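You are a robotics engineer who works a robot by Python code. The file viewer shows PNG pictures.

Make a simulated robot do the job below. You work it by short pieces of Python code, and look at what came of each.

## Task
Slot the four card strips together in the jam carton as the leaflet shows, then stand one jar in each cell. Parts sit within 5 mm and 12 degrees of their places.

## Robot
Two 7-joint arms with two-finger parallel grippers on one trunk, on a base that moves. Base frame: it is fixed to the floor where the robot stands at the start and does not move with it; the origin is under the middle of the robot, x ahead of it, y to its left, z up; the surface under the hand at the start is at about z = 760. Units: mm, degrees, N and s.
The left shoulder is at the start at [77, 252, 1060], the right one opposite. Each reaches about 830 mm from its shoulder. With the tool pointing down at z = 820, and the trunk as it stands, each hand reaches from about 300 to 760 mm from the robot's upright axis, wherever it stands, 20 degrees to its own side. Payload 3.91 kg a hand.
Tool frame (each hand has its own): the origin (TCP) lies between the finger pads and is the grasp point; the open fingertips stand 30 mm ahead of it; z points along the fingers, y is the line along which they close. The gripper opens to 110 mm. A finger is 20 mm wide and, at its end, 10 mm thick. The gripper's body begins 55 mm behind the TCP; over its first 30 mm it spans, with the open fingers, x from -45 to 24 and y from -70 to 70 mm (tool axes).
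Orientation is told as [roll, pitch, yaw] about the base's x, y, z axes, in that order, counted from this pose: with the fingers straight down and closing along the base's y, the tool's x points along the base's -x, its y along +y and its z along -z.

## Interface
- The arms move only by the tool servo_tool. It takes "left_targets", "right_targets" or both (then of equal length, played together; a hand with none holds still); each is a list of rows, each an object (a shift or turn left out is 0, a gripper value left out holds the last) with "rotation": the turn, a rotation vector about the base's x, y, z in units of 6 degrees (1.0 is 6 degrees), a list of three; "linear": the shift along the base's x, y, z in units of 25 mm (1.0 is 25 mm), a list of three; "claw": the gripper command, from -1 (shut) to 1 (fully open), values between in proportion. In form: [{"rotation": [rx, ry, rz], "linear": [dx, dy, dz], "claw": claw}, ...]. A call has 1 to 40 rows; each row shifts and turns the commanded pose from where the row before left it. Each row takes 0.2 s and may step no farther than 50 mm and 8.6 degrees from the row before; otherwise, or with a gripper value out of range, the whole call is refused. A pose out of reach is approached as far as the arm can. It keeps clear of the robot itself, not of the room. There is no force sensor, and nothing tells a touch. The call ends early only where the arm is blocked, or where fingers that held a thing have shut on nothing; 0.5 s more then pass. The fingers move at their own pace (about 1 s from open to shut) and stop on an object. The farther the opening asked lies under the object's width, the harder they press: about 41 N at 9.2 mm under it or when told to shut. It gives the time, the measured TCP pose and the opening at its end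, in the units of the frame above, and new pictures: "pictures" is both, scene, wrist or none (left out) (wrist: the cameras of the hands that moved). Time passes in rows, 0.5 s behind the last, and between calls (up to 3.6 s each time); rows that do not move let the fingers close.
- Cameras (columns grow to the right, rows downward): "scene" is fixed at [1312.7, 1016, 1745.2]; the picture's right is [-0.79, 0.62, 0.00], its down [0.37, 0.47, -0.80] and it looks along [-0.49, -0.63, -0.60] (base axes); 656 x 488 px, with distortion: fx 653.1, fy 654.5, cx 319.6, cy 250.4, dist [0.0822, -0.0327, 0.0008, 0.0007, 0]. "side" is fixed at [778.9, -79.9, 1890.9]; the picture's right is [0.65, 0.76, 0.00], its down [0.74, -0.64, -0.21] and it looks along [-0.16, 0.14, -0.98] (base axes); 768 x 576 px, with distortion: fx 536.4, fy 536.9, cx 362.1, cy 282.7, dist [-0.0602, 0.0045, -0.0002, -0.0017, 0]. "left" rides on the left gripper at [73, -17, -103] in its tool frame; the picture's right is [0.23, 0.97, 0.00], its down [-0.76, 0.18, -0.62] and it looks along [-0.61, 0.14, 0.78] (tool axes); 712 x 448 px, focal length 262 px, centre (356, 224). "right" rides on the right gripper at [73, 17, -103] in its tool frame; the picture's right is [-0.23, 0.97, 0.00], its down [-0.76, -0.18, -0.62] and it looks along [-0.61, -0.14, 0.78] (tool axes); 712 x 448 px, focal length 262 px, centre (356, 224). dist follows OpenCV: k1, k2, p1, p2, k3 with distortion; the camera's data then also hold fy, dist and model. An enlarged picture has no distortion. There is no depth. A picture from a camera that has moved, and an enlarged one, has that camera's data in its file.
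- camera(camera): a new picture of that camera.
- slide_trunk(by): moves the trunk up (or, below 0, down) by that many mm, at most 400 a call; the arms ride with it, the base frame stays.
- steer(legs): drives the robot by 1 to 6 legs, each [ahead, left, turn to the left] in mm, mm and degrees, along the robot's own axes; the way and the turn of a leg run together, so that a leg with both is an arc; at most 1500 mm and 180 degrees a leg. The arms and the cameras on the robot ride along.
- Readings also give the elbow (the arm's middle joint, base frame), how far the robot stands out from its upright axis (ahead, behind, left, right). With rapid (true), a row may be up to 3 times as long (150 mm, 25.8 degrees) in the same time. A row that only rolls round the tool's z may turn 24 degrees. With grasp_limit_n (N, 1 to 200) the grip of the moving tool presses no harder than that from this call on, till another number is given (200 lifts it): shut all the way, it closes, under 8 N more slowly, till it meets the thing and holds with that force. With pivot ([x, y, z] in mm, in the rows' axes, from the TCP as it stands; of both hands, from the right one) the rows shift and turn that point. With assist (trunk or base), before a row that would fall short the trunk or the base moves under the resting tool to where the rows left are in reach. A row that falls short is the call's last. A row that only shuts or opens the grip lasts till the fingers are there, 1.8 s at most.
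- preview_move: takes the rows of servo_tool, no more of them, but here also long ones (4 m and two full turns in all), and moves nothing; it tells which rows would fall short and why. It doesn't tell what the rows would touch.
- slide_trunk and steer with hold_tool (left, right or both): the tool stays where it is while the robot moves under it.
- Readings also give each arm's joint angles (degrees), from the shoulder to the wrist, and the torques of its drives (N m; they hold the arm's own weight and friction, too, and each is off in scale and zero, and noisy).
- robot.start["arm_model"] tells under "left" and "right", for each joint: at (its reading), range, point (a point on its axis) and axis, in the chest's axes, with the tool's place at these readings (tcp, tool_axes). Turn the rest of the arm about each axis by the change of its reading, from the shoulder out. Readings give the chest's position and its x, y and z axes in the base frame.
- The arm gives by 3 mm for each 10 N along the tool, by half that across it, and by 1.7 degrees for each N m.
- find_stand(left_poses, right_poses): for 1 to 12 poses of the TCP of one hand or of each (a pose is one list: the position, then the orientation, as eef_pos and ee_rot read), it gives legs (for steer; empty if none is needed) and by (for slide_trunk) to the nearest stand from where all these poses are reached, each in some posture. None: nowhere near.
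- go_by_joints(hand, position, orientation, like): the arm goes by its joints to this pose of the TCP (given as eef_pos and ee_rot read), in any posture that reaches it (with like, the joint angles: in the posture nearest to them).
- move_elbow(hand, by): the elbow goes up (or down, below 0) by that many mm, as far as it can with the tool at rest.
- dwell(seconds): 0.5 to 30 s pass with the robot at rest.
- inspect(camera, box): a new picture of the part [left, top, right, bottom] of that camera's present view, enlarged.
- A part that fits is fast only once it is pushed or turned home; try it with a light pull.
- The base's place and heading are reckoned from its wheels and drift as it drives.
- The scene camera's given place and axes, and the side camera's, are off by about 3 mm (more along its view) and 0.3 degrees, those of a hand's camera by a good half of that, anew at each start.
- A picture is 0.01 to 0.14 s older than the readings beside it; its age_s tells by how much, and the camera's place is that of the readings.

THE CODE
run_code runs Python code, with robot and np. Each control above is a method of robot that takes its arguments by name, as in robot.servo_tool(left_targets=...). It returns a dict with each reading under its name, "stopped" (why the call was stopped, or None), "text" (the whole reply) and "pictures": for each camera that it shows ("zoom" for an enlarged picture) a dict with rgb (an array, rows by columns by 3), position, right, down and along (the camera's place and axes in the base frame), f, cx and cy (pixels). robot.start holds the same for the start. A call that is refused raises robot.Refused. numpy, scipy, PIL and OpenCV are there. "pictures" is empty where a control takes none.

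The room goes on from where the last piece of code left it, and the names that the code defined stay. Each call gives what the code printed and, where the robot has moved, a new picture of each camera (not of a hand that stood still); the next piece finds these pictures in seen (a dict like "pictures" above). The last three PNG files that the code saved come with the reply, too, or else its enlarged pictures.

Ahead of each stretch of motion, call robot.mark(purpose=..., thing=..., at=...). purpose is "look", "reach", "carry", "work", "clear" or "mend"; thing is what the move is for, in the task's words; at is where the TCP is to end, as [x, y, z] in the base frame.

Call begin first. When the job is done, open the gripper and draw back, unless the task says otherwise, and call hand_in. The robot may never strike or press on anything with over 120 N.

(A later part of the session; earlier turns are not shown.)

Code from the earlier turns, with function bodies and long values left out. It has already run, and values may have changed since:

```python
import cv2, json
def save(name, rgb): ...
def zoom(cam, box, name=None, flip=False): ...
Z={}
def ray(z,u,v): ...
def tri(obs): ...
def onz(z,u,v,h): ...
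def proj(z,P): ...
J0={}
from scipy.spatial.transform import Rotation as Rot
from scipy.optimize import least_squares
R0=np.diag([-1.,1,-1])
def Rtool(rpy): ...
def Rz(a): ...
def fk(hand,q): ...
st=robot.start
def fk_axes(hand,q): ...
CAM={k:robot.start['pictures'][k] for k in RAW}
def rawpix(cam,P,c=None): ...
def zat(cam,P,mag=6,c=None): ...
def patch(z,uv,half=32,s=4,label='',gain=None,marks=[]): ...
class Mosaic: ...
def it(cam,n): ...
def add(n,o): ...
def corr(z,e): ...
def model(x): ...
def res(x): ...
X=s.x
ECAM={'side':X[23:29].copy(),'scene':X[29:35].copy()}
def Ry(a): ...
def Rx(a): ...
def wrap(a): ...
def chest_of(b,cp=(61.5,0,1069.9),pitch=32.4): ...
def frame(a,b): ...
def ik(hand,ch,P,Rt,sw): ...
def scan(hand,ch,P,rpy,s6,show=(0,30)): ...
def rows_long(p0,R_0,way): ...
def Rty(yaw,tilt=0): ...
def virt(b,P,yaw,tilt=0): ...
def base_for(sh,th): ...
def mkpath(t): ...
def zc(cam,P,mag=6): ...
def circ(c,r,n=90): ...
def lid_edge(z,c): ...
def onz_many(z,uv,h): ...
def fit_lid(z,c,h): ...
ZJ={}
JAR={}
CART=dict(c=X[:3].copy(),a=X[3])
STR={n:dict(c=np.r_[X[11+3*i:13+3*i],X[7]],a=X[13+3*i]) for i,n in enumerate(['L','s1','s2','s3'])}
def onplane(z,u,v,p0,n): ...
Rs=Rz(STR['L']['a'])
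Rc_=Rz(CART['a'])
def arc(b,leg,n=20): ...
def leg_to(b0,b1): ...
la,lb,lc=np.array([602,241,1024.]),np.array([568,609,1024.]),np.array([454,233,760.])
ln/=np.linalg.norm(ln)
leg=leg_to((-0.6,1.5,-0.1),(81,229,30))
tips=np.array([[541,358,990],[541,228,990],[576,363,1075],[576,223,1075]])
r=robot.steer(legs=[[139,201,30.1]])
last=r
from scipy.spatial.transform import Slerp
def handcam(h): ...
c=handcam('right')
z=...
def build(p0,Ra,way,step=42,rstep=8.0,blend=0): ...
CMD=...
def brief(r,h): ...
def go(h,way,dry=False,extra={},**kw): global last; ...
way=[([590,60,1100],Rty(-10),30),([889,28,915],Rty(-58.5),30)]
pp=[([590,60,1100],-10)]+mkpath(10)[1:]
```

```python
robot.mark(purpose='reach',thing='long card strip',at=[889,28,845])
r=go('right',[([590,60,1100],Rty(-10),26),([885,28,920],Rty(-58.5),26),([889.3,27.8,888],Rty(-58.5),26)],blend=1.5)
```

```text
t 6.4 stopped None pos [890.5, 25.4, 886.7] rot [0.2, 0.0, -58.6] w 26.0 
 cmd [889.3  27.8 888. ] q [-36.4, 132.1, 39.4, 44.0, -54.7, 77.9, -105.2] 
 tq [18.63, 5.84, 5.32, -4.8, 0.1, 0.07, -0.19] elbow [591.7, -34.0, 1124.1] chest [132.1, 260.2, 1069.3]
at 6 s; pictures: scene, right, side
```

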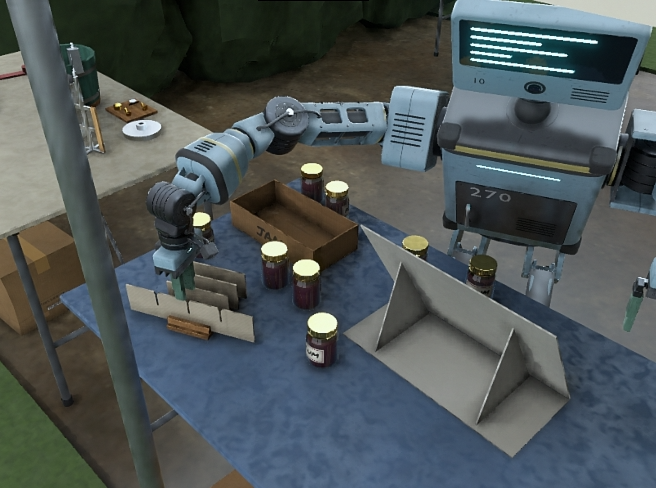

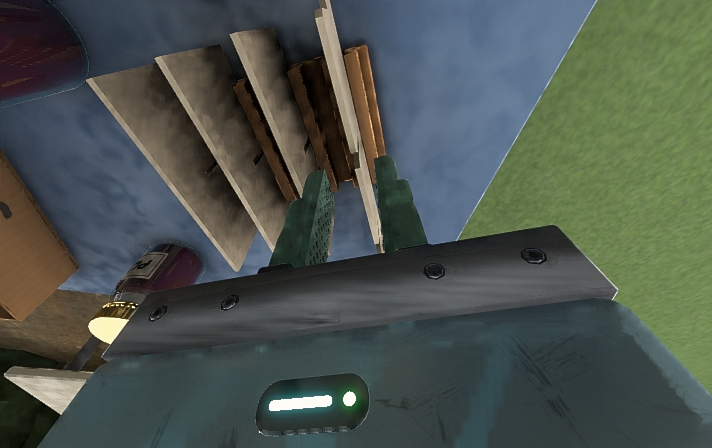

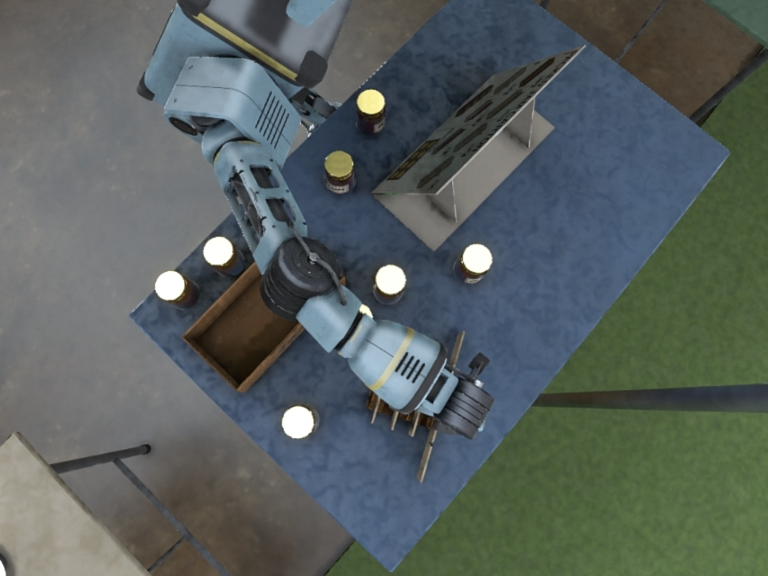

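```python
c=handcam('right');PM=model(X)
def cam_in_tool(c,r,h):
    Rt=Rtool(r[h+'_ee_rot']);return Rt.T@(c['position']-r[h+'_eef_pos']),Rt.T@np.c_[c['right'],c['down'],c['along']]
np.set_printoptions(precision=3);print(cam_in_tool(c,last,'right'));print(cam_in_tool(CAM['right'],st,'right'));np.set_printoptions(precision=2)
items=[]
for n in ['s1b','s2b','s3b','s3a']:
    P=(PM[n+'n']+PM[n+'f'])/2;z=zat('right',P,4,c);items.append((n,z,proj(z,P)[0],proj(z,[PM[n+'n'],PM[n+'f']])))
M4=Mosaic(items,'a.png',cols=4,half=32,sc=4)
zf=zoom('right',[270,125,448,237],'b.png')
zs=zc('scene',[889,28,860]);save('c.png',zs['rgb'])
```

```text
(array([  73.494,   15.46 , -102.147]), array([[-0.228, -0.762, -0.607],
       [ 0.974, -0.177, -0.143],
       [ 0.001, -0.623,  0.782]]))
(array([  72.717,   15.6  , -105.127]), array([[-0.229, -0.762, -0.606],
       [ 0.973, -0.179, -0.142],
       [-0.   , -0.622,  0.783]]))
at 6 s; pictures: a.png, b.png, c.png
```

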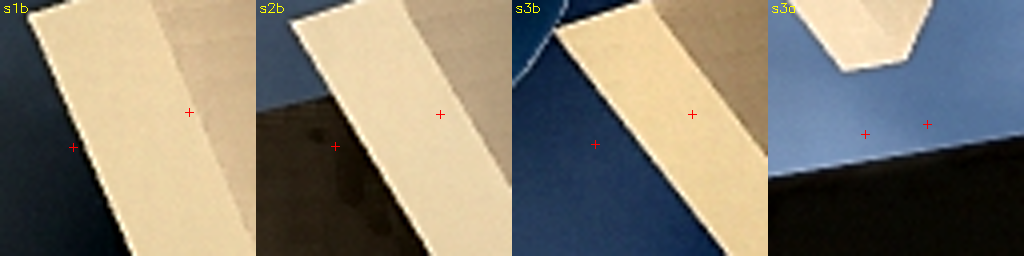

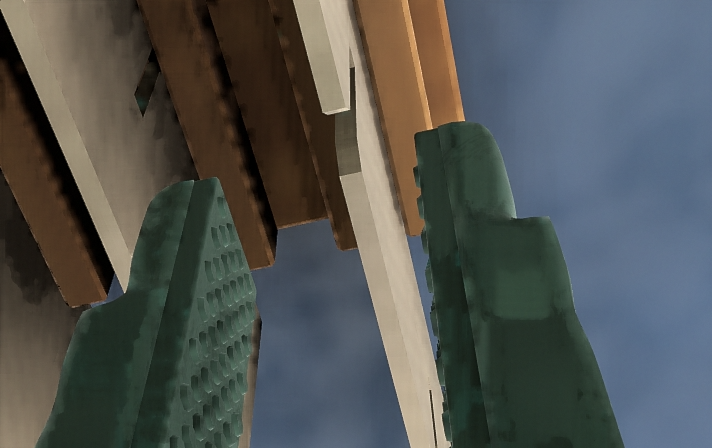

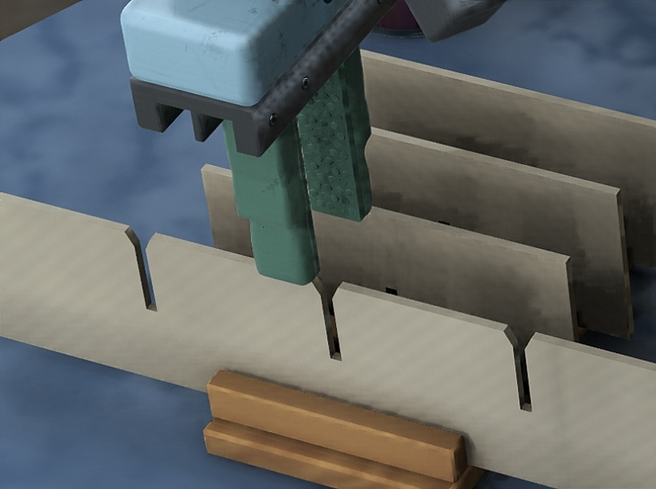

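```python
def pnp(obs,prior=(20,20,20,2,2,2)):
    def f(e): return np.r_[np.concatenate([(proj(corr(z,e),P)[0]-[u,v])*1000/z['f'] for P,z,u,v in obs]),e/np.array(prior)]
    s=least_squares(f,np.zeros(6));return s.x,s.fun[:-6]
cL=STR['L']['c'];Rs=Rz(STR['L']['a'])
obs=[(PM['s1bn'],*M4(29,16)),(PM['s2bn'],*M4(291,23)),(PM['s3bn'],*M4(553,31)),(PM['s3bf'],*M4(651,0)),(PM['s3an'],*M4(843,72)),(PM['s3af'],*M4(906,61))]
e,rs=pnp(obs);print(e,rs)
zz=corr(zf,e)
for uv in [(324,114),(349,109),(339,176),(360,172)]: print(Rs.T@(onz(zz,*uv,cL[2])-cL))
obs2=obs+[(cL+Rs@[su*1.82,sv*7.4,0],zf,*uv) for (su,sv),uv in zip([(-1,1),(1,1),(-1,-1),(1,-1)],[(324,114),(349,109),(339,176),(360,172)])]
e,rs=pnp(obs2);print(e,rs);zz=corr(zf,e)
def orth(M): U,_,V=np.linalg.svd(M);return U@V
RCT={'right':orth(np.array([[-0.2285,-0.762,-0.6065],[0.9735,-0.178,-0.1425],[0,-0.6225,0.7825]]))}
def toolcam(z,h,p=None):
    d=dict(z);d['position']=np.array(PCT[h] if p is None else p,float);d['right'],d['down'],d['along']=RCT[h].T;return d
PCT={'right':np.array([73,17,-103.])}
zt=toolcam(zf,'right')
for uv in [(415,133),(217,177),(254,278)]: print('tip',onz(zt,*uv,30))
def tool_from_cam(zz,h):
    Rt=orth(np.c_[zz['right'],zz['down'],zz['along']])@RCT[h].T;return zz['position']-Rt@PCT[h],Rt
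def rpy(Rt): return Rot.from_matrix(Rt@R0.T).as_euler('xyz',degrees=True)
p,Rt=tool_from_cam(zz,'right');print(p,rpy(Rt),Rs.T@(p-cL))
print(proj(zs,[p+Rt@q for q in [[10,-13,30],[-10,-13,30],[10,13,30],[10,23,30],[-10,23,30]]]))
```

```text
[ 2.1  -3.    2.43  0.18 -0.03 -0.11] [-0.09 -0.07  0.16  0.22  0.16 -0.17 -0.26  0.01  0.04 -0.    0.    0.02]
[-1.56  5.07  0.  ]
[2.24 4.97 0.  ]
[-1.75 -5.28  0.  ]
[ 1.57 -5.38  0.  ]
[ 0.77 -2.22  2.39 -0.03 -0.37  0.07] [  2.39   1.84   1.06   1.08  -1.06  -0.05  -1.27   0.18  -0.01  -1.37  -0.02  -1.36  -4.14 -12.1   -5.2  -12.52   3.3   12.43   4.87  11.59]
tip [11.94 12.49 30.  ]
tip [ 11.81 -15.5   30.  ]
tip [ -5.17 -15.11  30.  ]
[890.42  22.7  888.48] [  0.44  -0.24 -58.5 ] [-1.28 -5.13 46.12]
[[352.85 224.47]
 [302.74 211.46]
 [315.52 269.51]
 [300.87 287.18]
 [249.96 273.65]]
at 6 s; pictures: none, as the robot has not moved
```

```python
e,rs=pnp(obs);zz=corr(zf,e);PCT['right']=np.array([72.5,18.4,-103.])
p,Rt=tool_from_cam(zz,'right');print(p,rpy(Rt),Rs.T@(p-cL))
def box_edges(c,Rm,lo,hi):
    import itertools
    V=np.array(list(itertools.product(*zip(lo,hi))),float);return [(c+Rm@V[i],c+Rm@V[j]) for i in range(8) for j in range(i) if bin(i^j).count('1')==1]
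def draw(z,segs,name=None,s=2,col=(255,0,0),crop=None):
    im=cv2.resize(z['rgb'],None,fx=s,fy=s,interpolation=cv2.INTER_CUBIC)
    for sg in segs:
        q=((proj(z,np.array(sg))+0.5)*s-0.5)*16;cv2.polylines(im,[np.round(q).astype(np.int32)],False,col,1,cv2.LINE_AA,4)
    if crop: im=im[crop[1]*s:crop[3]*s,crop[0]*s:crop[2]*s]
    if name: save(name,im)
    return im
fing=box_edges(p,Rt,[-10,13,-30],[10,23,30])+box_edges(p,Rt,[-10,-23,-30],[10,-13,30])
draw(zs,fing,'a.png',3,crop=[190,80,430,320]);draw(zz,fing,'b.png',1);
```

```text
[889.47  21.93 888.1 ] [  0.26   0.12 -58.68] [-2.5  -5.29 45.74]
at 6 s; pictures: a.png, b.png
```

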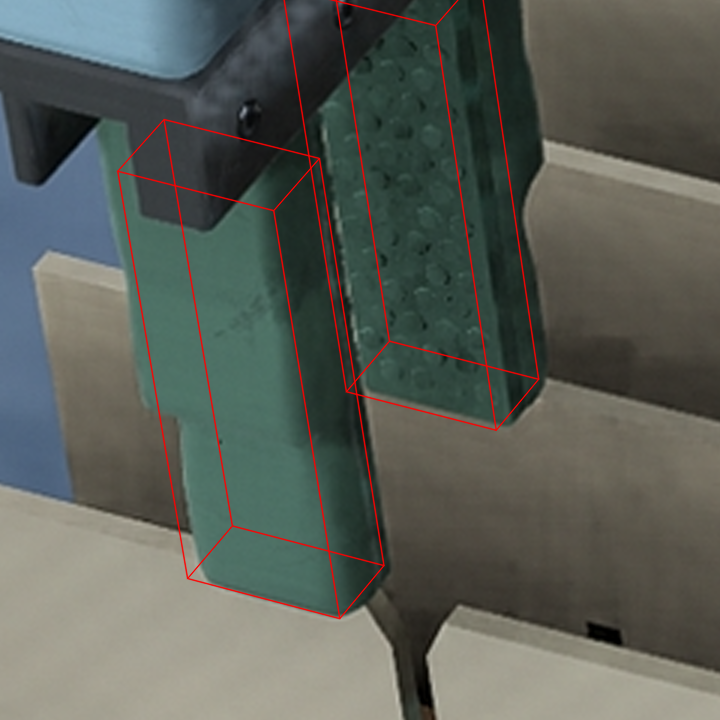

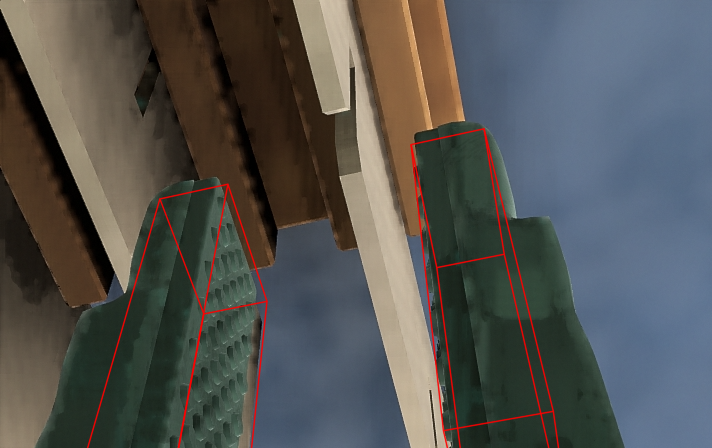

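```python
PCT['right']=np.array([71,18.4,-103.])
p,Rt=tool_from_cam(zz,'right');CMD['right']=[p,Rtool([0.2,0.05,-58.65])]
r=go('right',[([cL[0],cL[1],866],Rty(-58.53),26,22),([cL[0],cL[1],839],Rty(-58.53),26,16)])
def grip(h,w,**kw):
    global last
    last=robot.servo_tool(**{h+'_targets':[dict(claw=w/55-1)]},**kw);brief(last,h);return last
r=grip('right',0,grasp_limit_n=20)
zf=zoom('right',[270,125,448,237],'b.png')
zs=zc('scene',[889,28,840]);save('c.png',zs['rgb'])
```

```text
t 7.4 stopped None pos [889.8, 32.9, 837.9] rot [0.2, 0.0, -58.6] w 26.0 
 cmd [888.84  27.75 839.  ] q [-42.0, 132.7, 39.5, 43.6, -53.1, 72.8, -105.2] 
 tq [18.83, 3.78, 5.08, -4.29, -0.04, -0.09, -0.01] elbow [597.2, -28.9, 1102.8] chest [132.5, 260.3, 1069.3]
t 8.7 stopped None pos [889.3, 31.0, 837.8] rot [0.1, 0.0, -58.6] w 3.2 
 cmd [888.84  27.75 839.  ] q [-42.0, 132.8, 39.4, 43.6, -53.1, 72.9, -105.3] 
 tq [18.68, 4.15, 4.88, -4.42, 0.01, 0.01, -0.09] elbow [597.2, -28.9, 1102.8] chest [132.4, 260.3, 1069.3]
at 9 s; pictures: scene, right, side, b.png, c.png
```

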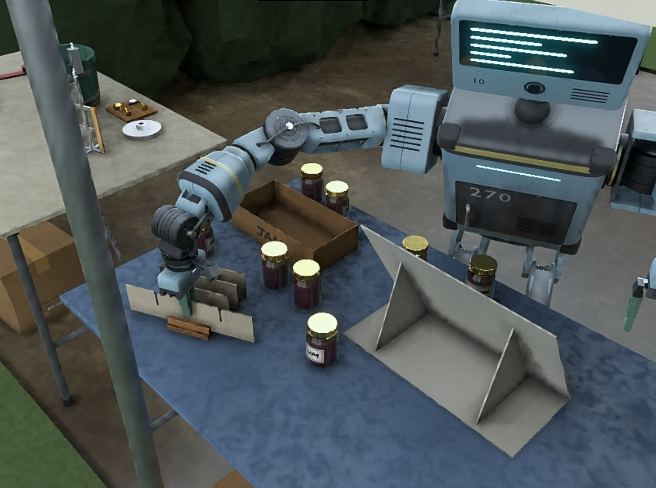

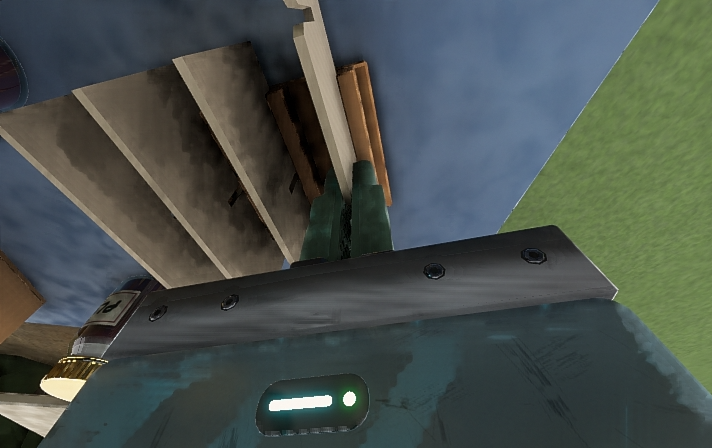

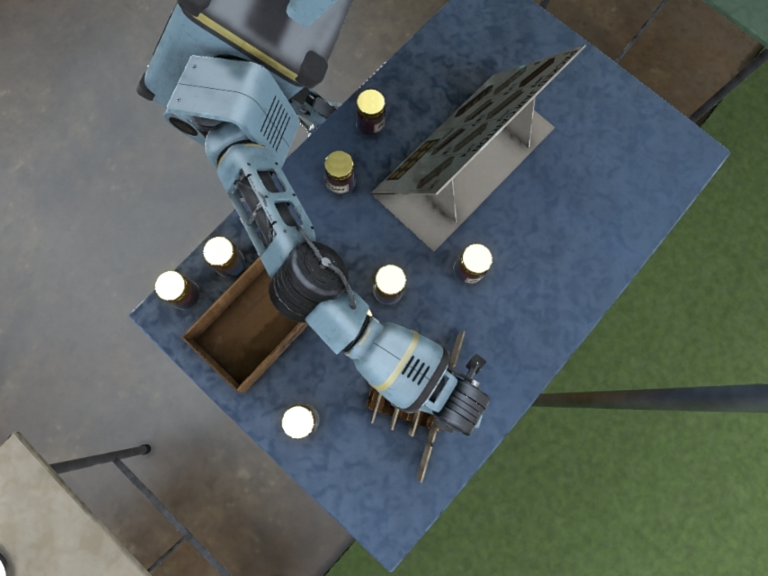

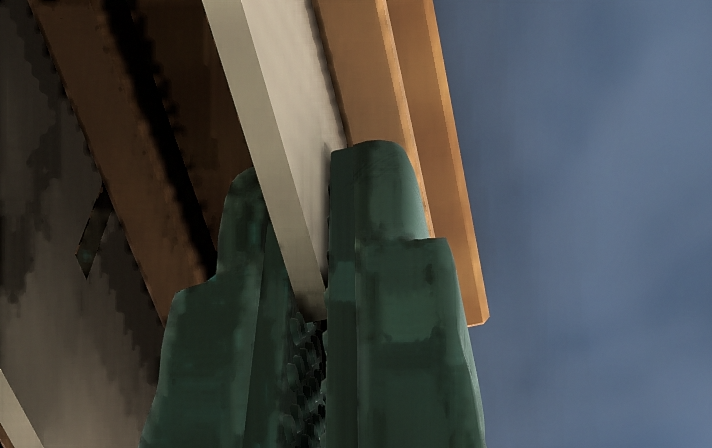

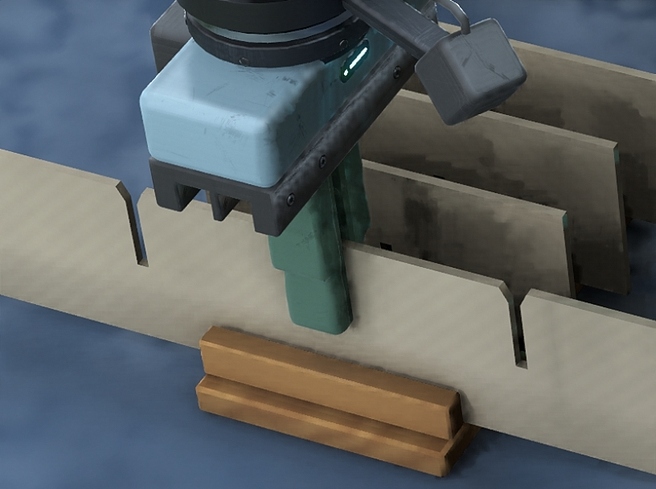

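```python
cC=CART['c'];aC=CART['a'];RC=Rz(aC)
robot.mark(purpose='carry',thing='long card strip',at=[513,-114.5,831])
way=[([cL[0],cL[1],872],Rty(-58.53),None,16),([cL[0]-4,cL[1]-2,930],Rty(-58.53),None,35),([820,2,952],Rty(-62)),([560,-97,952],Rty(aC-90)),([cC[0],cC[1],935],Rty(aC-90),None,30),([cC[0],cC[1],911],Rty(aC-90),None,16)]
go('right',way,dry=True,blend=0.8)
r=go('right',way,blend=0.8)
```

```text
16 rows: every row is in reach
t 12.8 stopped None pos [513.9, -110.1, 909.9] rot [-0.2, 0.0, -83.1] w 3.2 
 cmd [ 513.17 -114.51  911.  ] q [-46.6, 53.0, 93.3, 136.9, -85.6, 103.3, -56.5] 
 tq [-1.03, 2.97, 7.51, -0.72, 0.12, 0.07, -0.08] elbow [267.2, -281.2, 1027.7] chest [133.3, 260.8, 1071.0]
at 13 s; pictures: scene, right, side
```

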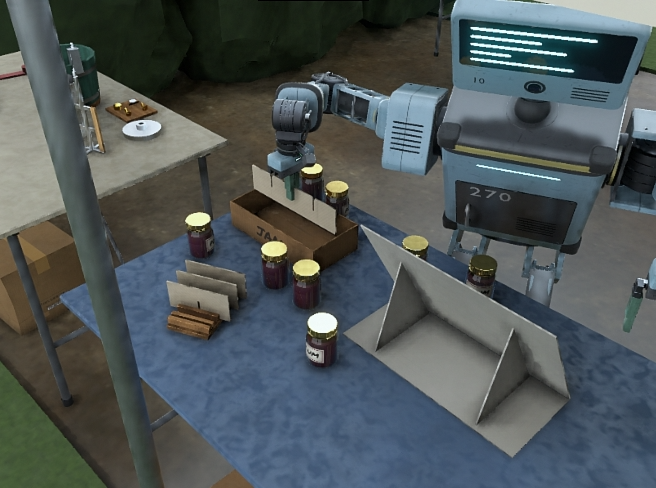

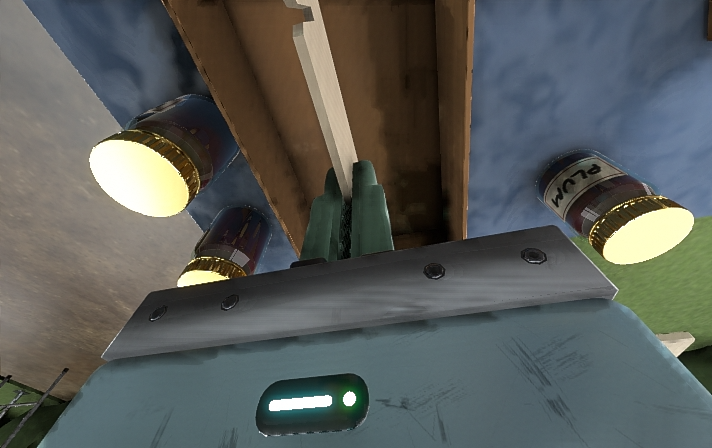

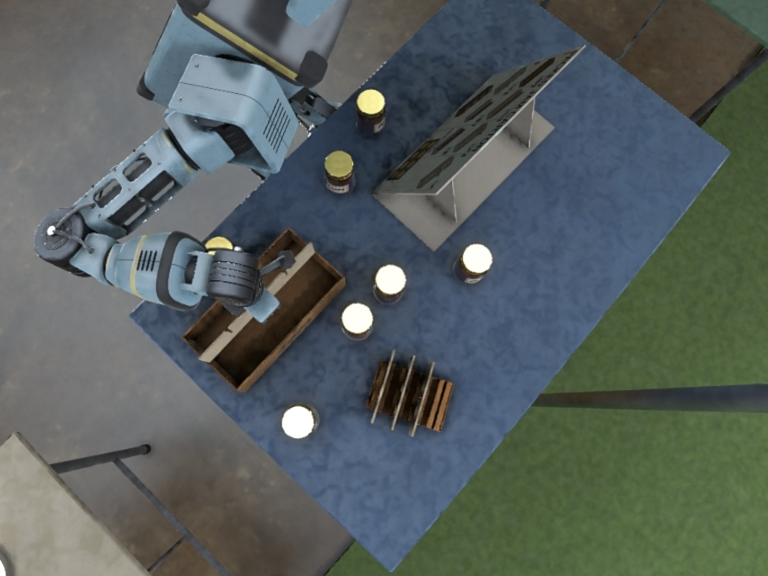

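```python
HS=70.3;TH=3.64
def strip_corners(cb,Rm,L):
    # cb: middle of the bottom edge; Rm: columns normal, length, up
    return {(sv,top):[cb+Rm@[su*TH/2,sv*L/2,HS*top] for su in (-1,1)] for sv in (-1,1) for top in (0,1)}
cb=np.array([cC[0],cC[1],911-66.9]);K=strip_corners(cb,RC,299)
items=[]
for cam in ['side','scene']:
    for sv in (-1,1):
        z=zc(cam,np.mean(K[sv,0]+K[sv,1],0))
        for top in (0,1): items.append(('%s %d %d'%(cam,sv,top),z,proj(z,K[sv,top][1])[0],proj(z,K[sv,top][1])))
M5=Mosaic(items,'a.png')
rim=[[PM[k+t] for k in 'ABCDA'] for t in 'io']
save('b.png',np.hstack([draw(items[i][1],rim,None,2,crop=[254,158,514,418]) for i in (0,2)]))
```

```text
at 13 s; pictures: a.png, b.png
```

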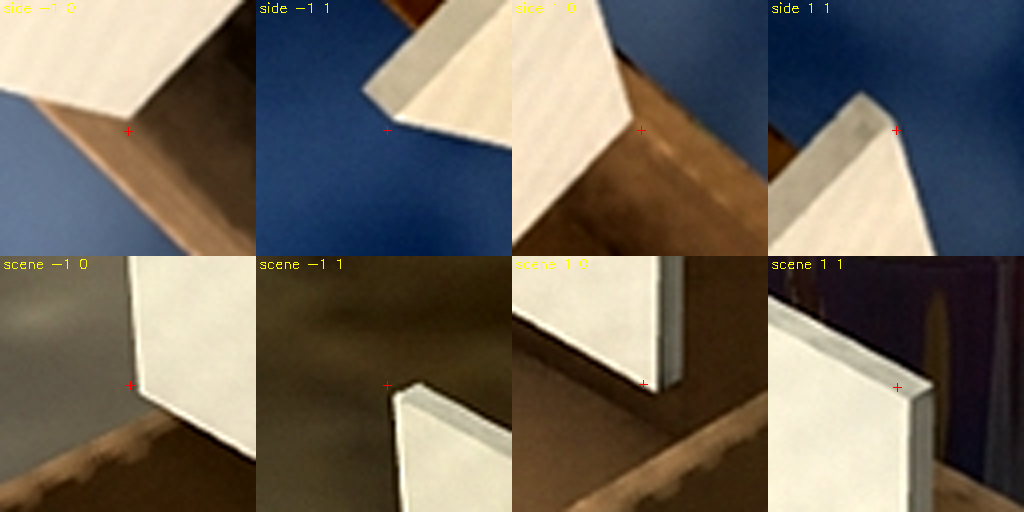

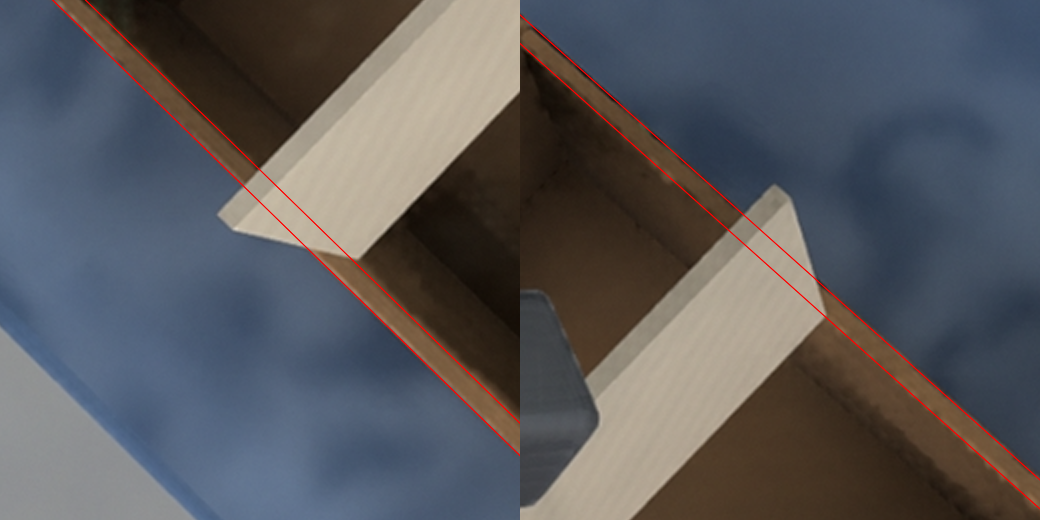

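```python
def incart(P): return RC.T@(np.array(P)-cC)
for nm,a,b in [('-,bot',(131,121),(138,393)),('-,top',(393,120),(393,397)),('+,bot',(634,120),(657,394)),('+,top',(895,121),(909,398))]:
    x,e=tri([M5(*a),M5(*b)]);print(nm,incart(x),np.array(e))
```

```text
-,bot [   1.21 -149.02    7.06] [0.12 0.12]
-,top [   1.31 -149.05   76.97] [0.23 0.23]
+,bot [  0.35 150.     6.47] [0.07 0.07]
+,top [  0.9  150.17  77.03] [0.05 0.05]
at 13 s; pictures: none, as the robot has not moved
```

```python
CMD['right']=[cC+RC@[-0.72,0.55,6.7+66.9],Rtool([-0.2,0,aC-90+0.1])]
RL=Rty(aC-90)
def ct(u,v,z): return cC+RC@[u,v,z]
r=go('right',[(ct(0,0,66.9+4),RL,None,3),(ct(0,0,66.9-6),RL,None,4)])
def look_long(zb,name='a.png',tops=(0,1)):
    K=strip_corners(ct(0,0,zb),RC,299);items=[]
    for cam in ['side','scene']:
        for sv in (-1,1):
            z=zc(cam,np.mean(K[sv,0]+K[sv,1],0))
            for top in tops: items.append(('%s %d %d'%(cam,sv,top),z,proj(z,K[sv,top][1])[0],proj(z,K[sv,top][1])))
    return Mosaic(items,name)
M5=look_long(-6)
```

```text
t 13.9 stopped None pos [515.0, -111.5, 897.2] rot [-0.3, -0.1, -83.1] w 3.2 
 cmd [ 513.17 -114.51  896.81] q [-46.7, 52.6, 90.6, 136.9, -87.7, 101.5, -57.0] 
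 tq [-1.44, 2.6, 7.69, -0.24, 0.02, -0.09, -0.09] elbow [265.5, -282.2, 1026.9] chest [133.3, 260.8, 1071.1]
at 14 s; pictures: scene, right, side, a.png
```

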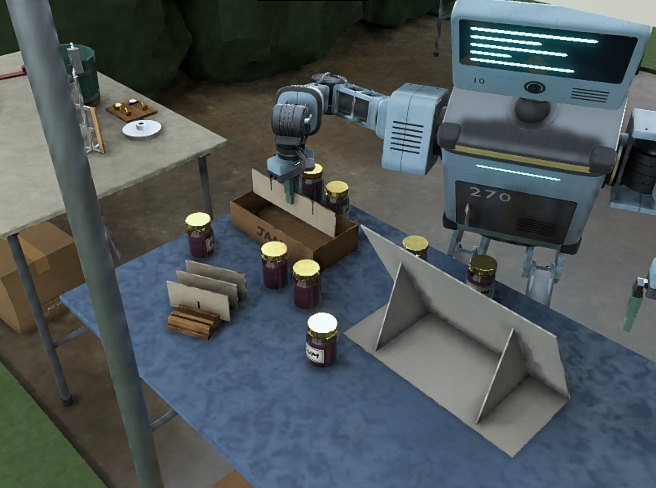

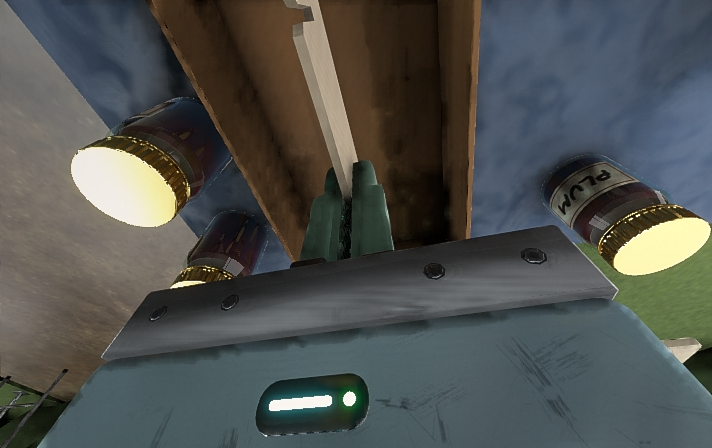

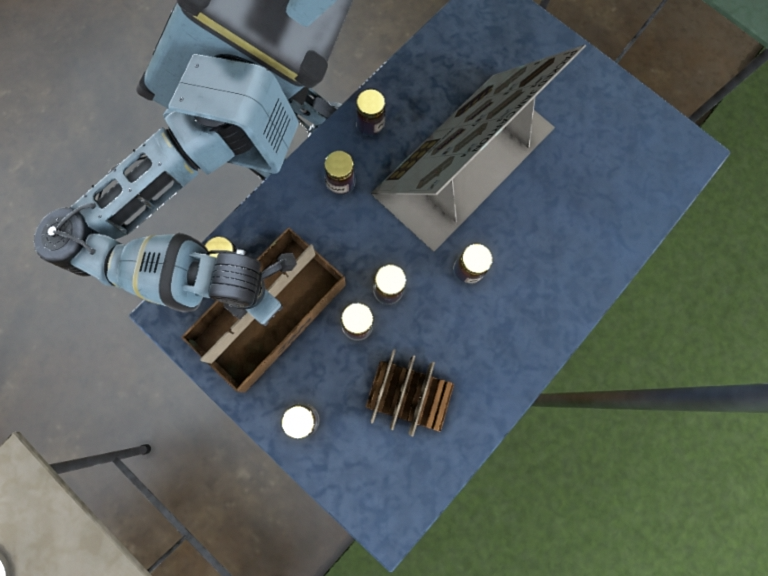

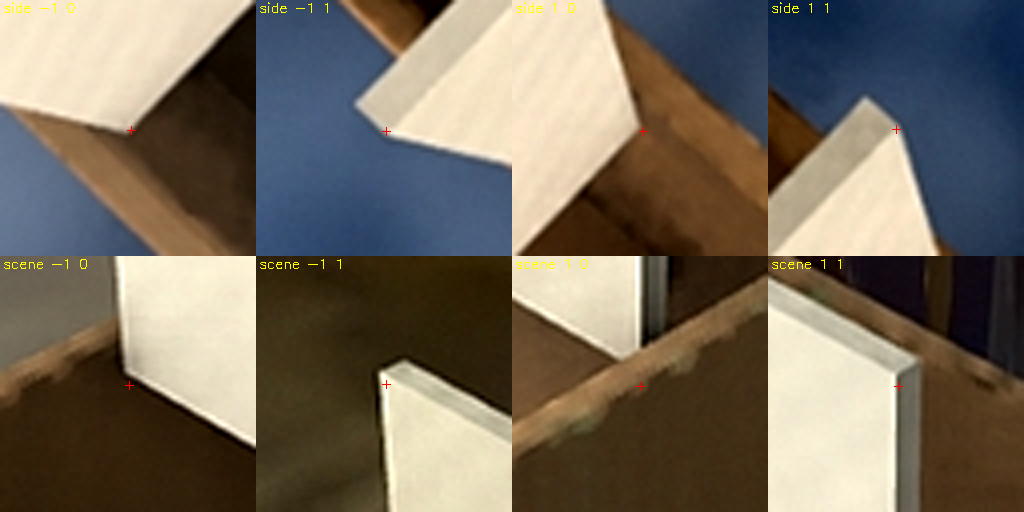

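```python
for nm,a,b in [('-,bot',(130,132),(124,372)),('-,top',(385,134),(379,373)),('+,top',(898,125),(896,374))]:
    x,e=tri([M5(*a),M5(*b)]);print(nm,incart(x),np.array(e))
CMD['right'][1]=Rtool([-0.2,0,aC-90])
r=go('right',[(ct(-0.2,0,66.9-62),RL,None,16),(ct(-0.2,0,66.9-73.6),RL,None,5)])
M5=look_long(-72.3)
```

```text
-,bot [   2.42 -149.52   -4.11] [0.14 0.14]
-,top [   2.51 -149.63   65.84] [0.25 0.25]
+,top [  2.18 149.51  65.86] [0.12 0.12]
t 15.5 stopped None pos [513.9, -111.8, 830.0] rot [0.5, 0.0, -83.0] w 3.2 
 cmd [ 512.97 -114.53  829.21] q [-47.2, 50.5, 76.3, 137.0, -98.9, 90.7, -58.5] 
 tq [-1.68, 3.68, 6.65, 0.12, -0.08, -0.09, 0.04] elbow [253.7, -277.9, 1017.1] chest [133.2, 260.8, 1071.2]
at 16 s; pictures: scene, right, side, a.png
```

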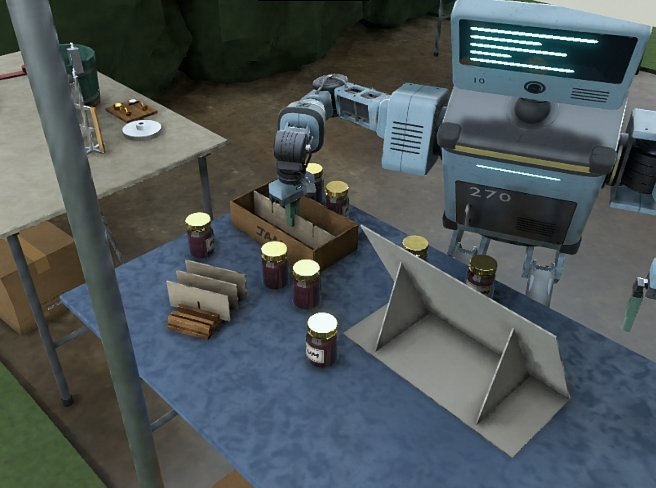

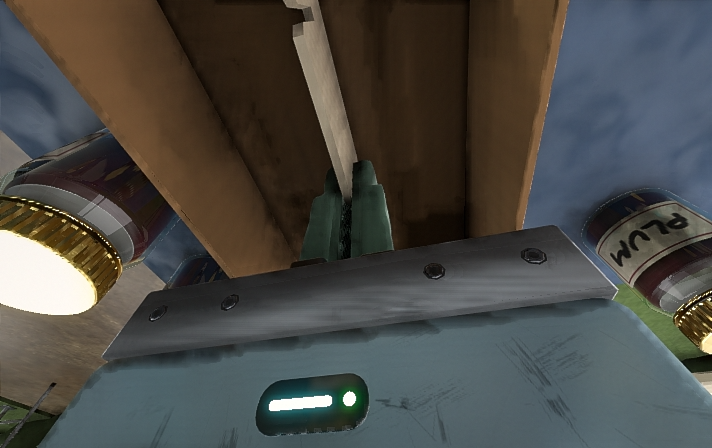

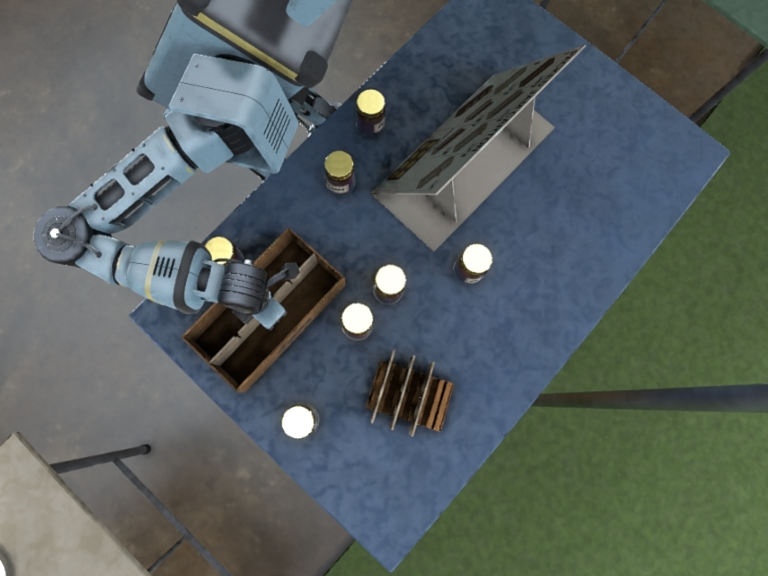

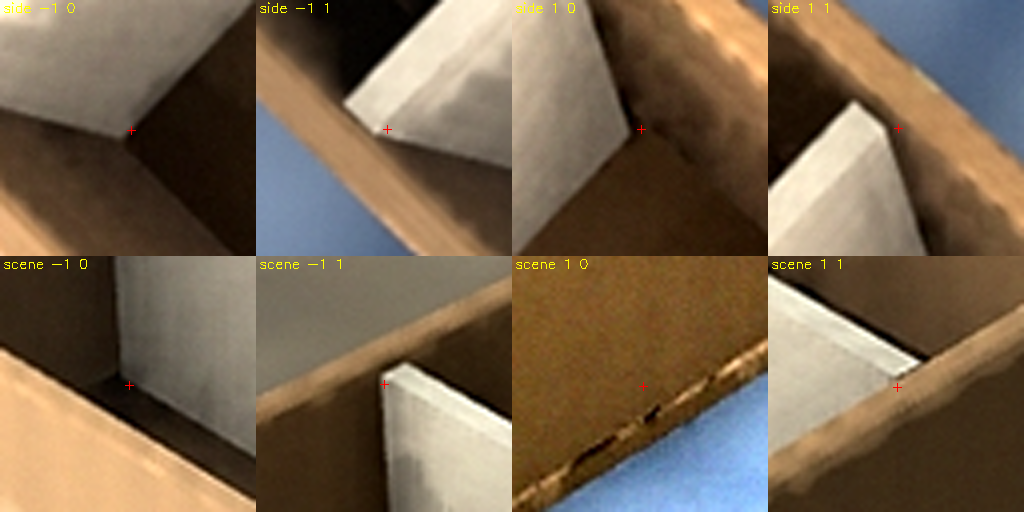

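```python
for nm,a,b in [('-,bot',(123,139),(121,375)),('-,top',(374,134),(382,377)),('+,top',(885,128),(897,375))]:
    x,e=tri([M5(*a),M5(*b)]);print(nm,incart(x),np.array(e))
zs=zc('scene',ct(-20,-150,-60))
M6=Mosaic([('floor',zs,proj(zs,ct(-20,-150.8,-71))[0],proj(zs,[ct(u,-150.8,-71) for u in (8,-60,-74.8)]+[ct(-74.8,v,-71) for v in (-130,-110)]))],'a.png',cols=1,half=100,sc=4)
zs2=zc('side',ct(0,-130,-70))
draw(zs2,[[ct(60,-150.8,-71),ct(-74.8,-150.8,-71),ct(-74.8,0,-71)]],'b.png',1);
zh=zoom('right',[120,0,600,280]);im=np.clip(zh['rgb'].astype(float)*2.2,0,255).astype(np.uint8);save('c.png',im)
```

```text
-,bot [   2.12 -150.52  -71.31] [0.1 0.1]
-,top [   1.34 -150.49   -1.81] [0.04 0.04]
+,top [  1.13 148.66  -1.4 ] [0.01 0.01]
at 16 s; pictures: a.png, b.png, c.png
```

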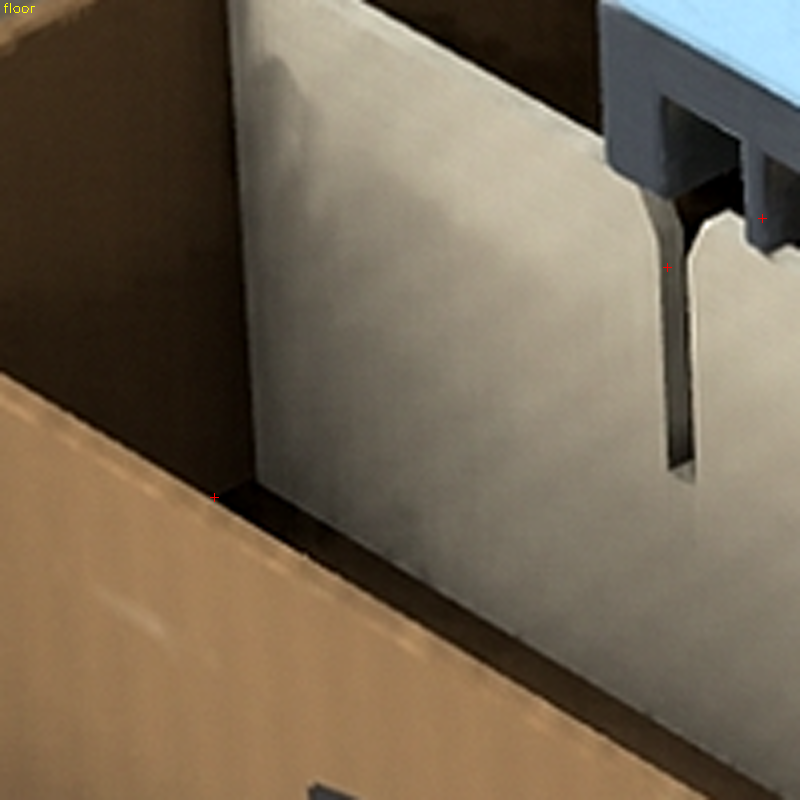

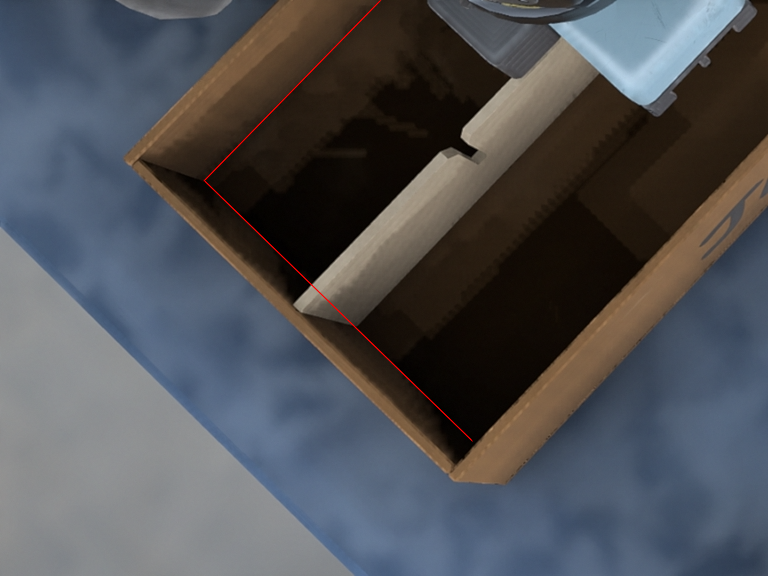

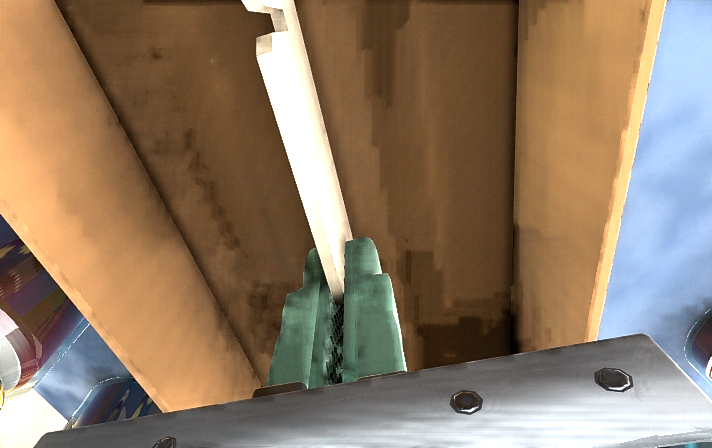

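```python
robot.mark(purpose='clear',thing='long card strip',at=[513,-114.5,905])
last=robot.servo_tool(right_targets=[dict(linear=[0,0,-0.6/25]),dict(claw=14/55-1)]);CMD['right'][0]=CMD['right'][0]+[0,0,-0.6];brief(last,'right')
M5=look_long(-71.5)
zf=zoom('right',[270,125,448,237],'b.png')
```

```text
t 16.2 stopped None pos [513.6, -110.4, 828.5] rot [0.4, 0.0, -83.0] w 14.1 
 cmd [ 512.97 -114.53  828.61] q [-47.2, 50.7, 76.1, 136.9, -99.0, 90.5, -58.3] 
 tq [-1.56, 3.18, 7.4, 0.7, 0.0, 0.01, -0.03] elbow [257.1, -277.1, 1019.5] chest [133.4, 260.8, 1071.1]
at 16 s; pictures: scene, right, side, a.png, b.png
```

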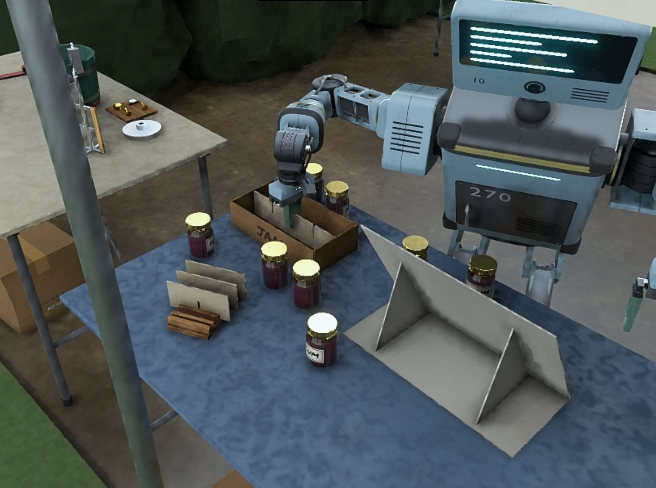

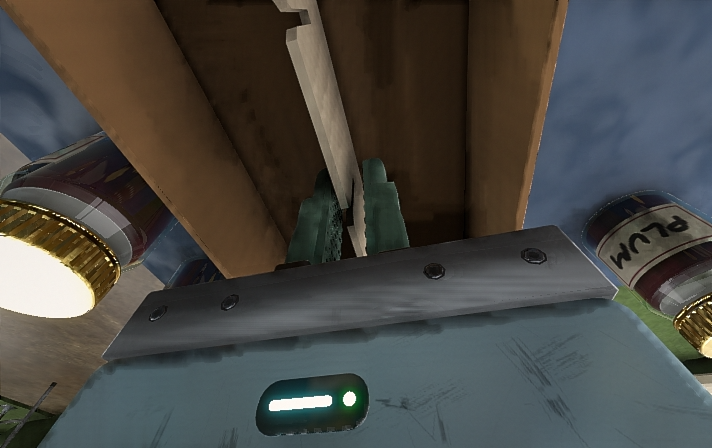

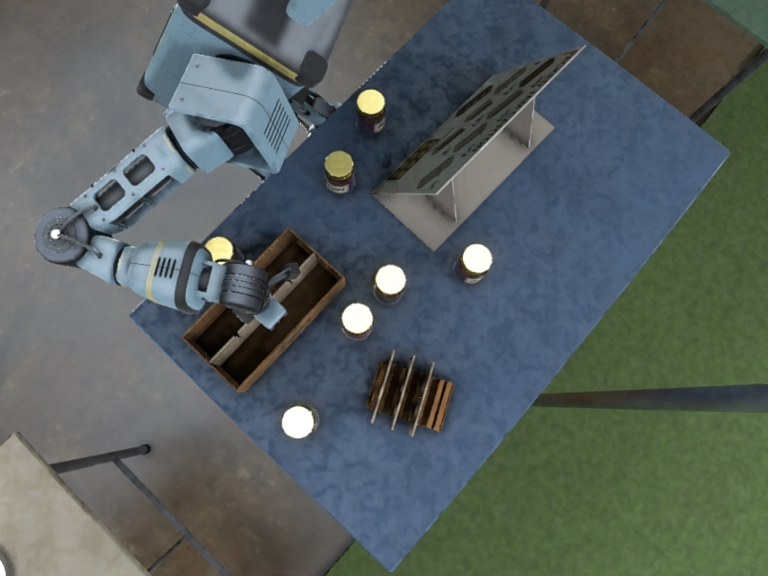

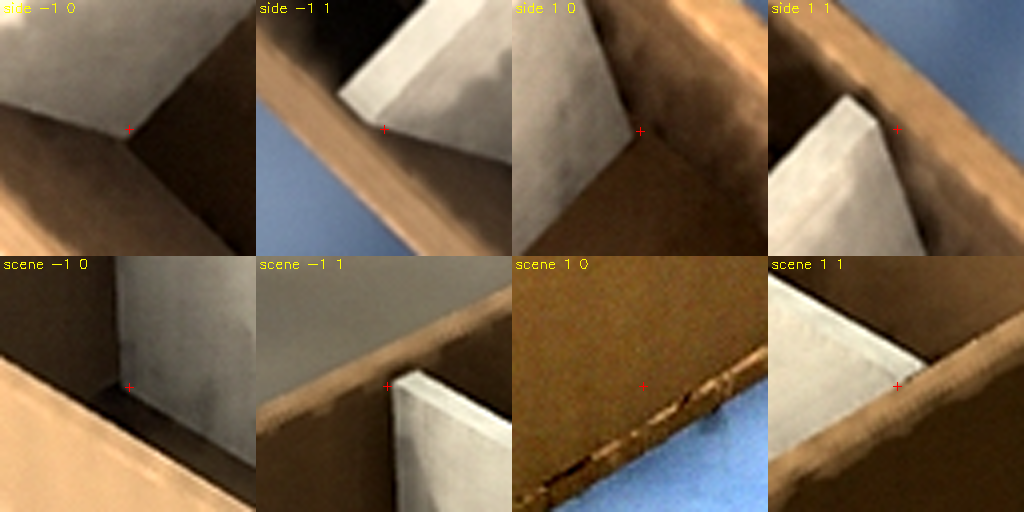

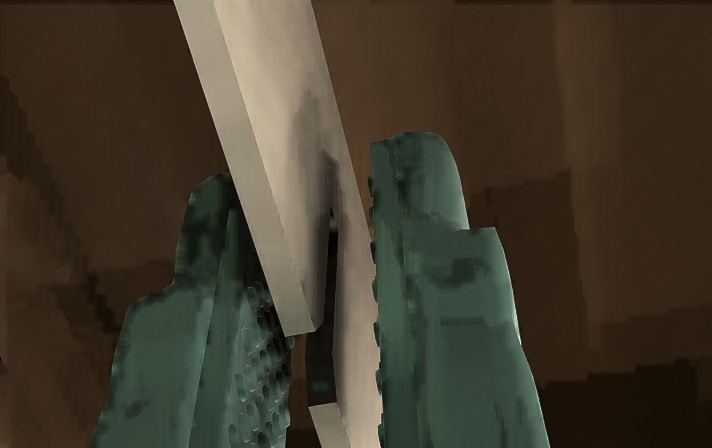

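```python
zf=zoom('right',[270,125,448,237],'c.png')
r=robot.dwell(seconds=1.0);print(r['t'])
M5=look_long(-71.5)
zf=zoom('right',[270,125,448,237],'b.png')
```

```text
17.2
at 17 s; pictures: scene, side, c.png, a.png, b.png
```

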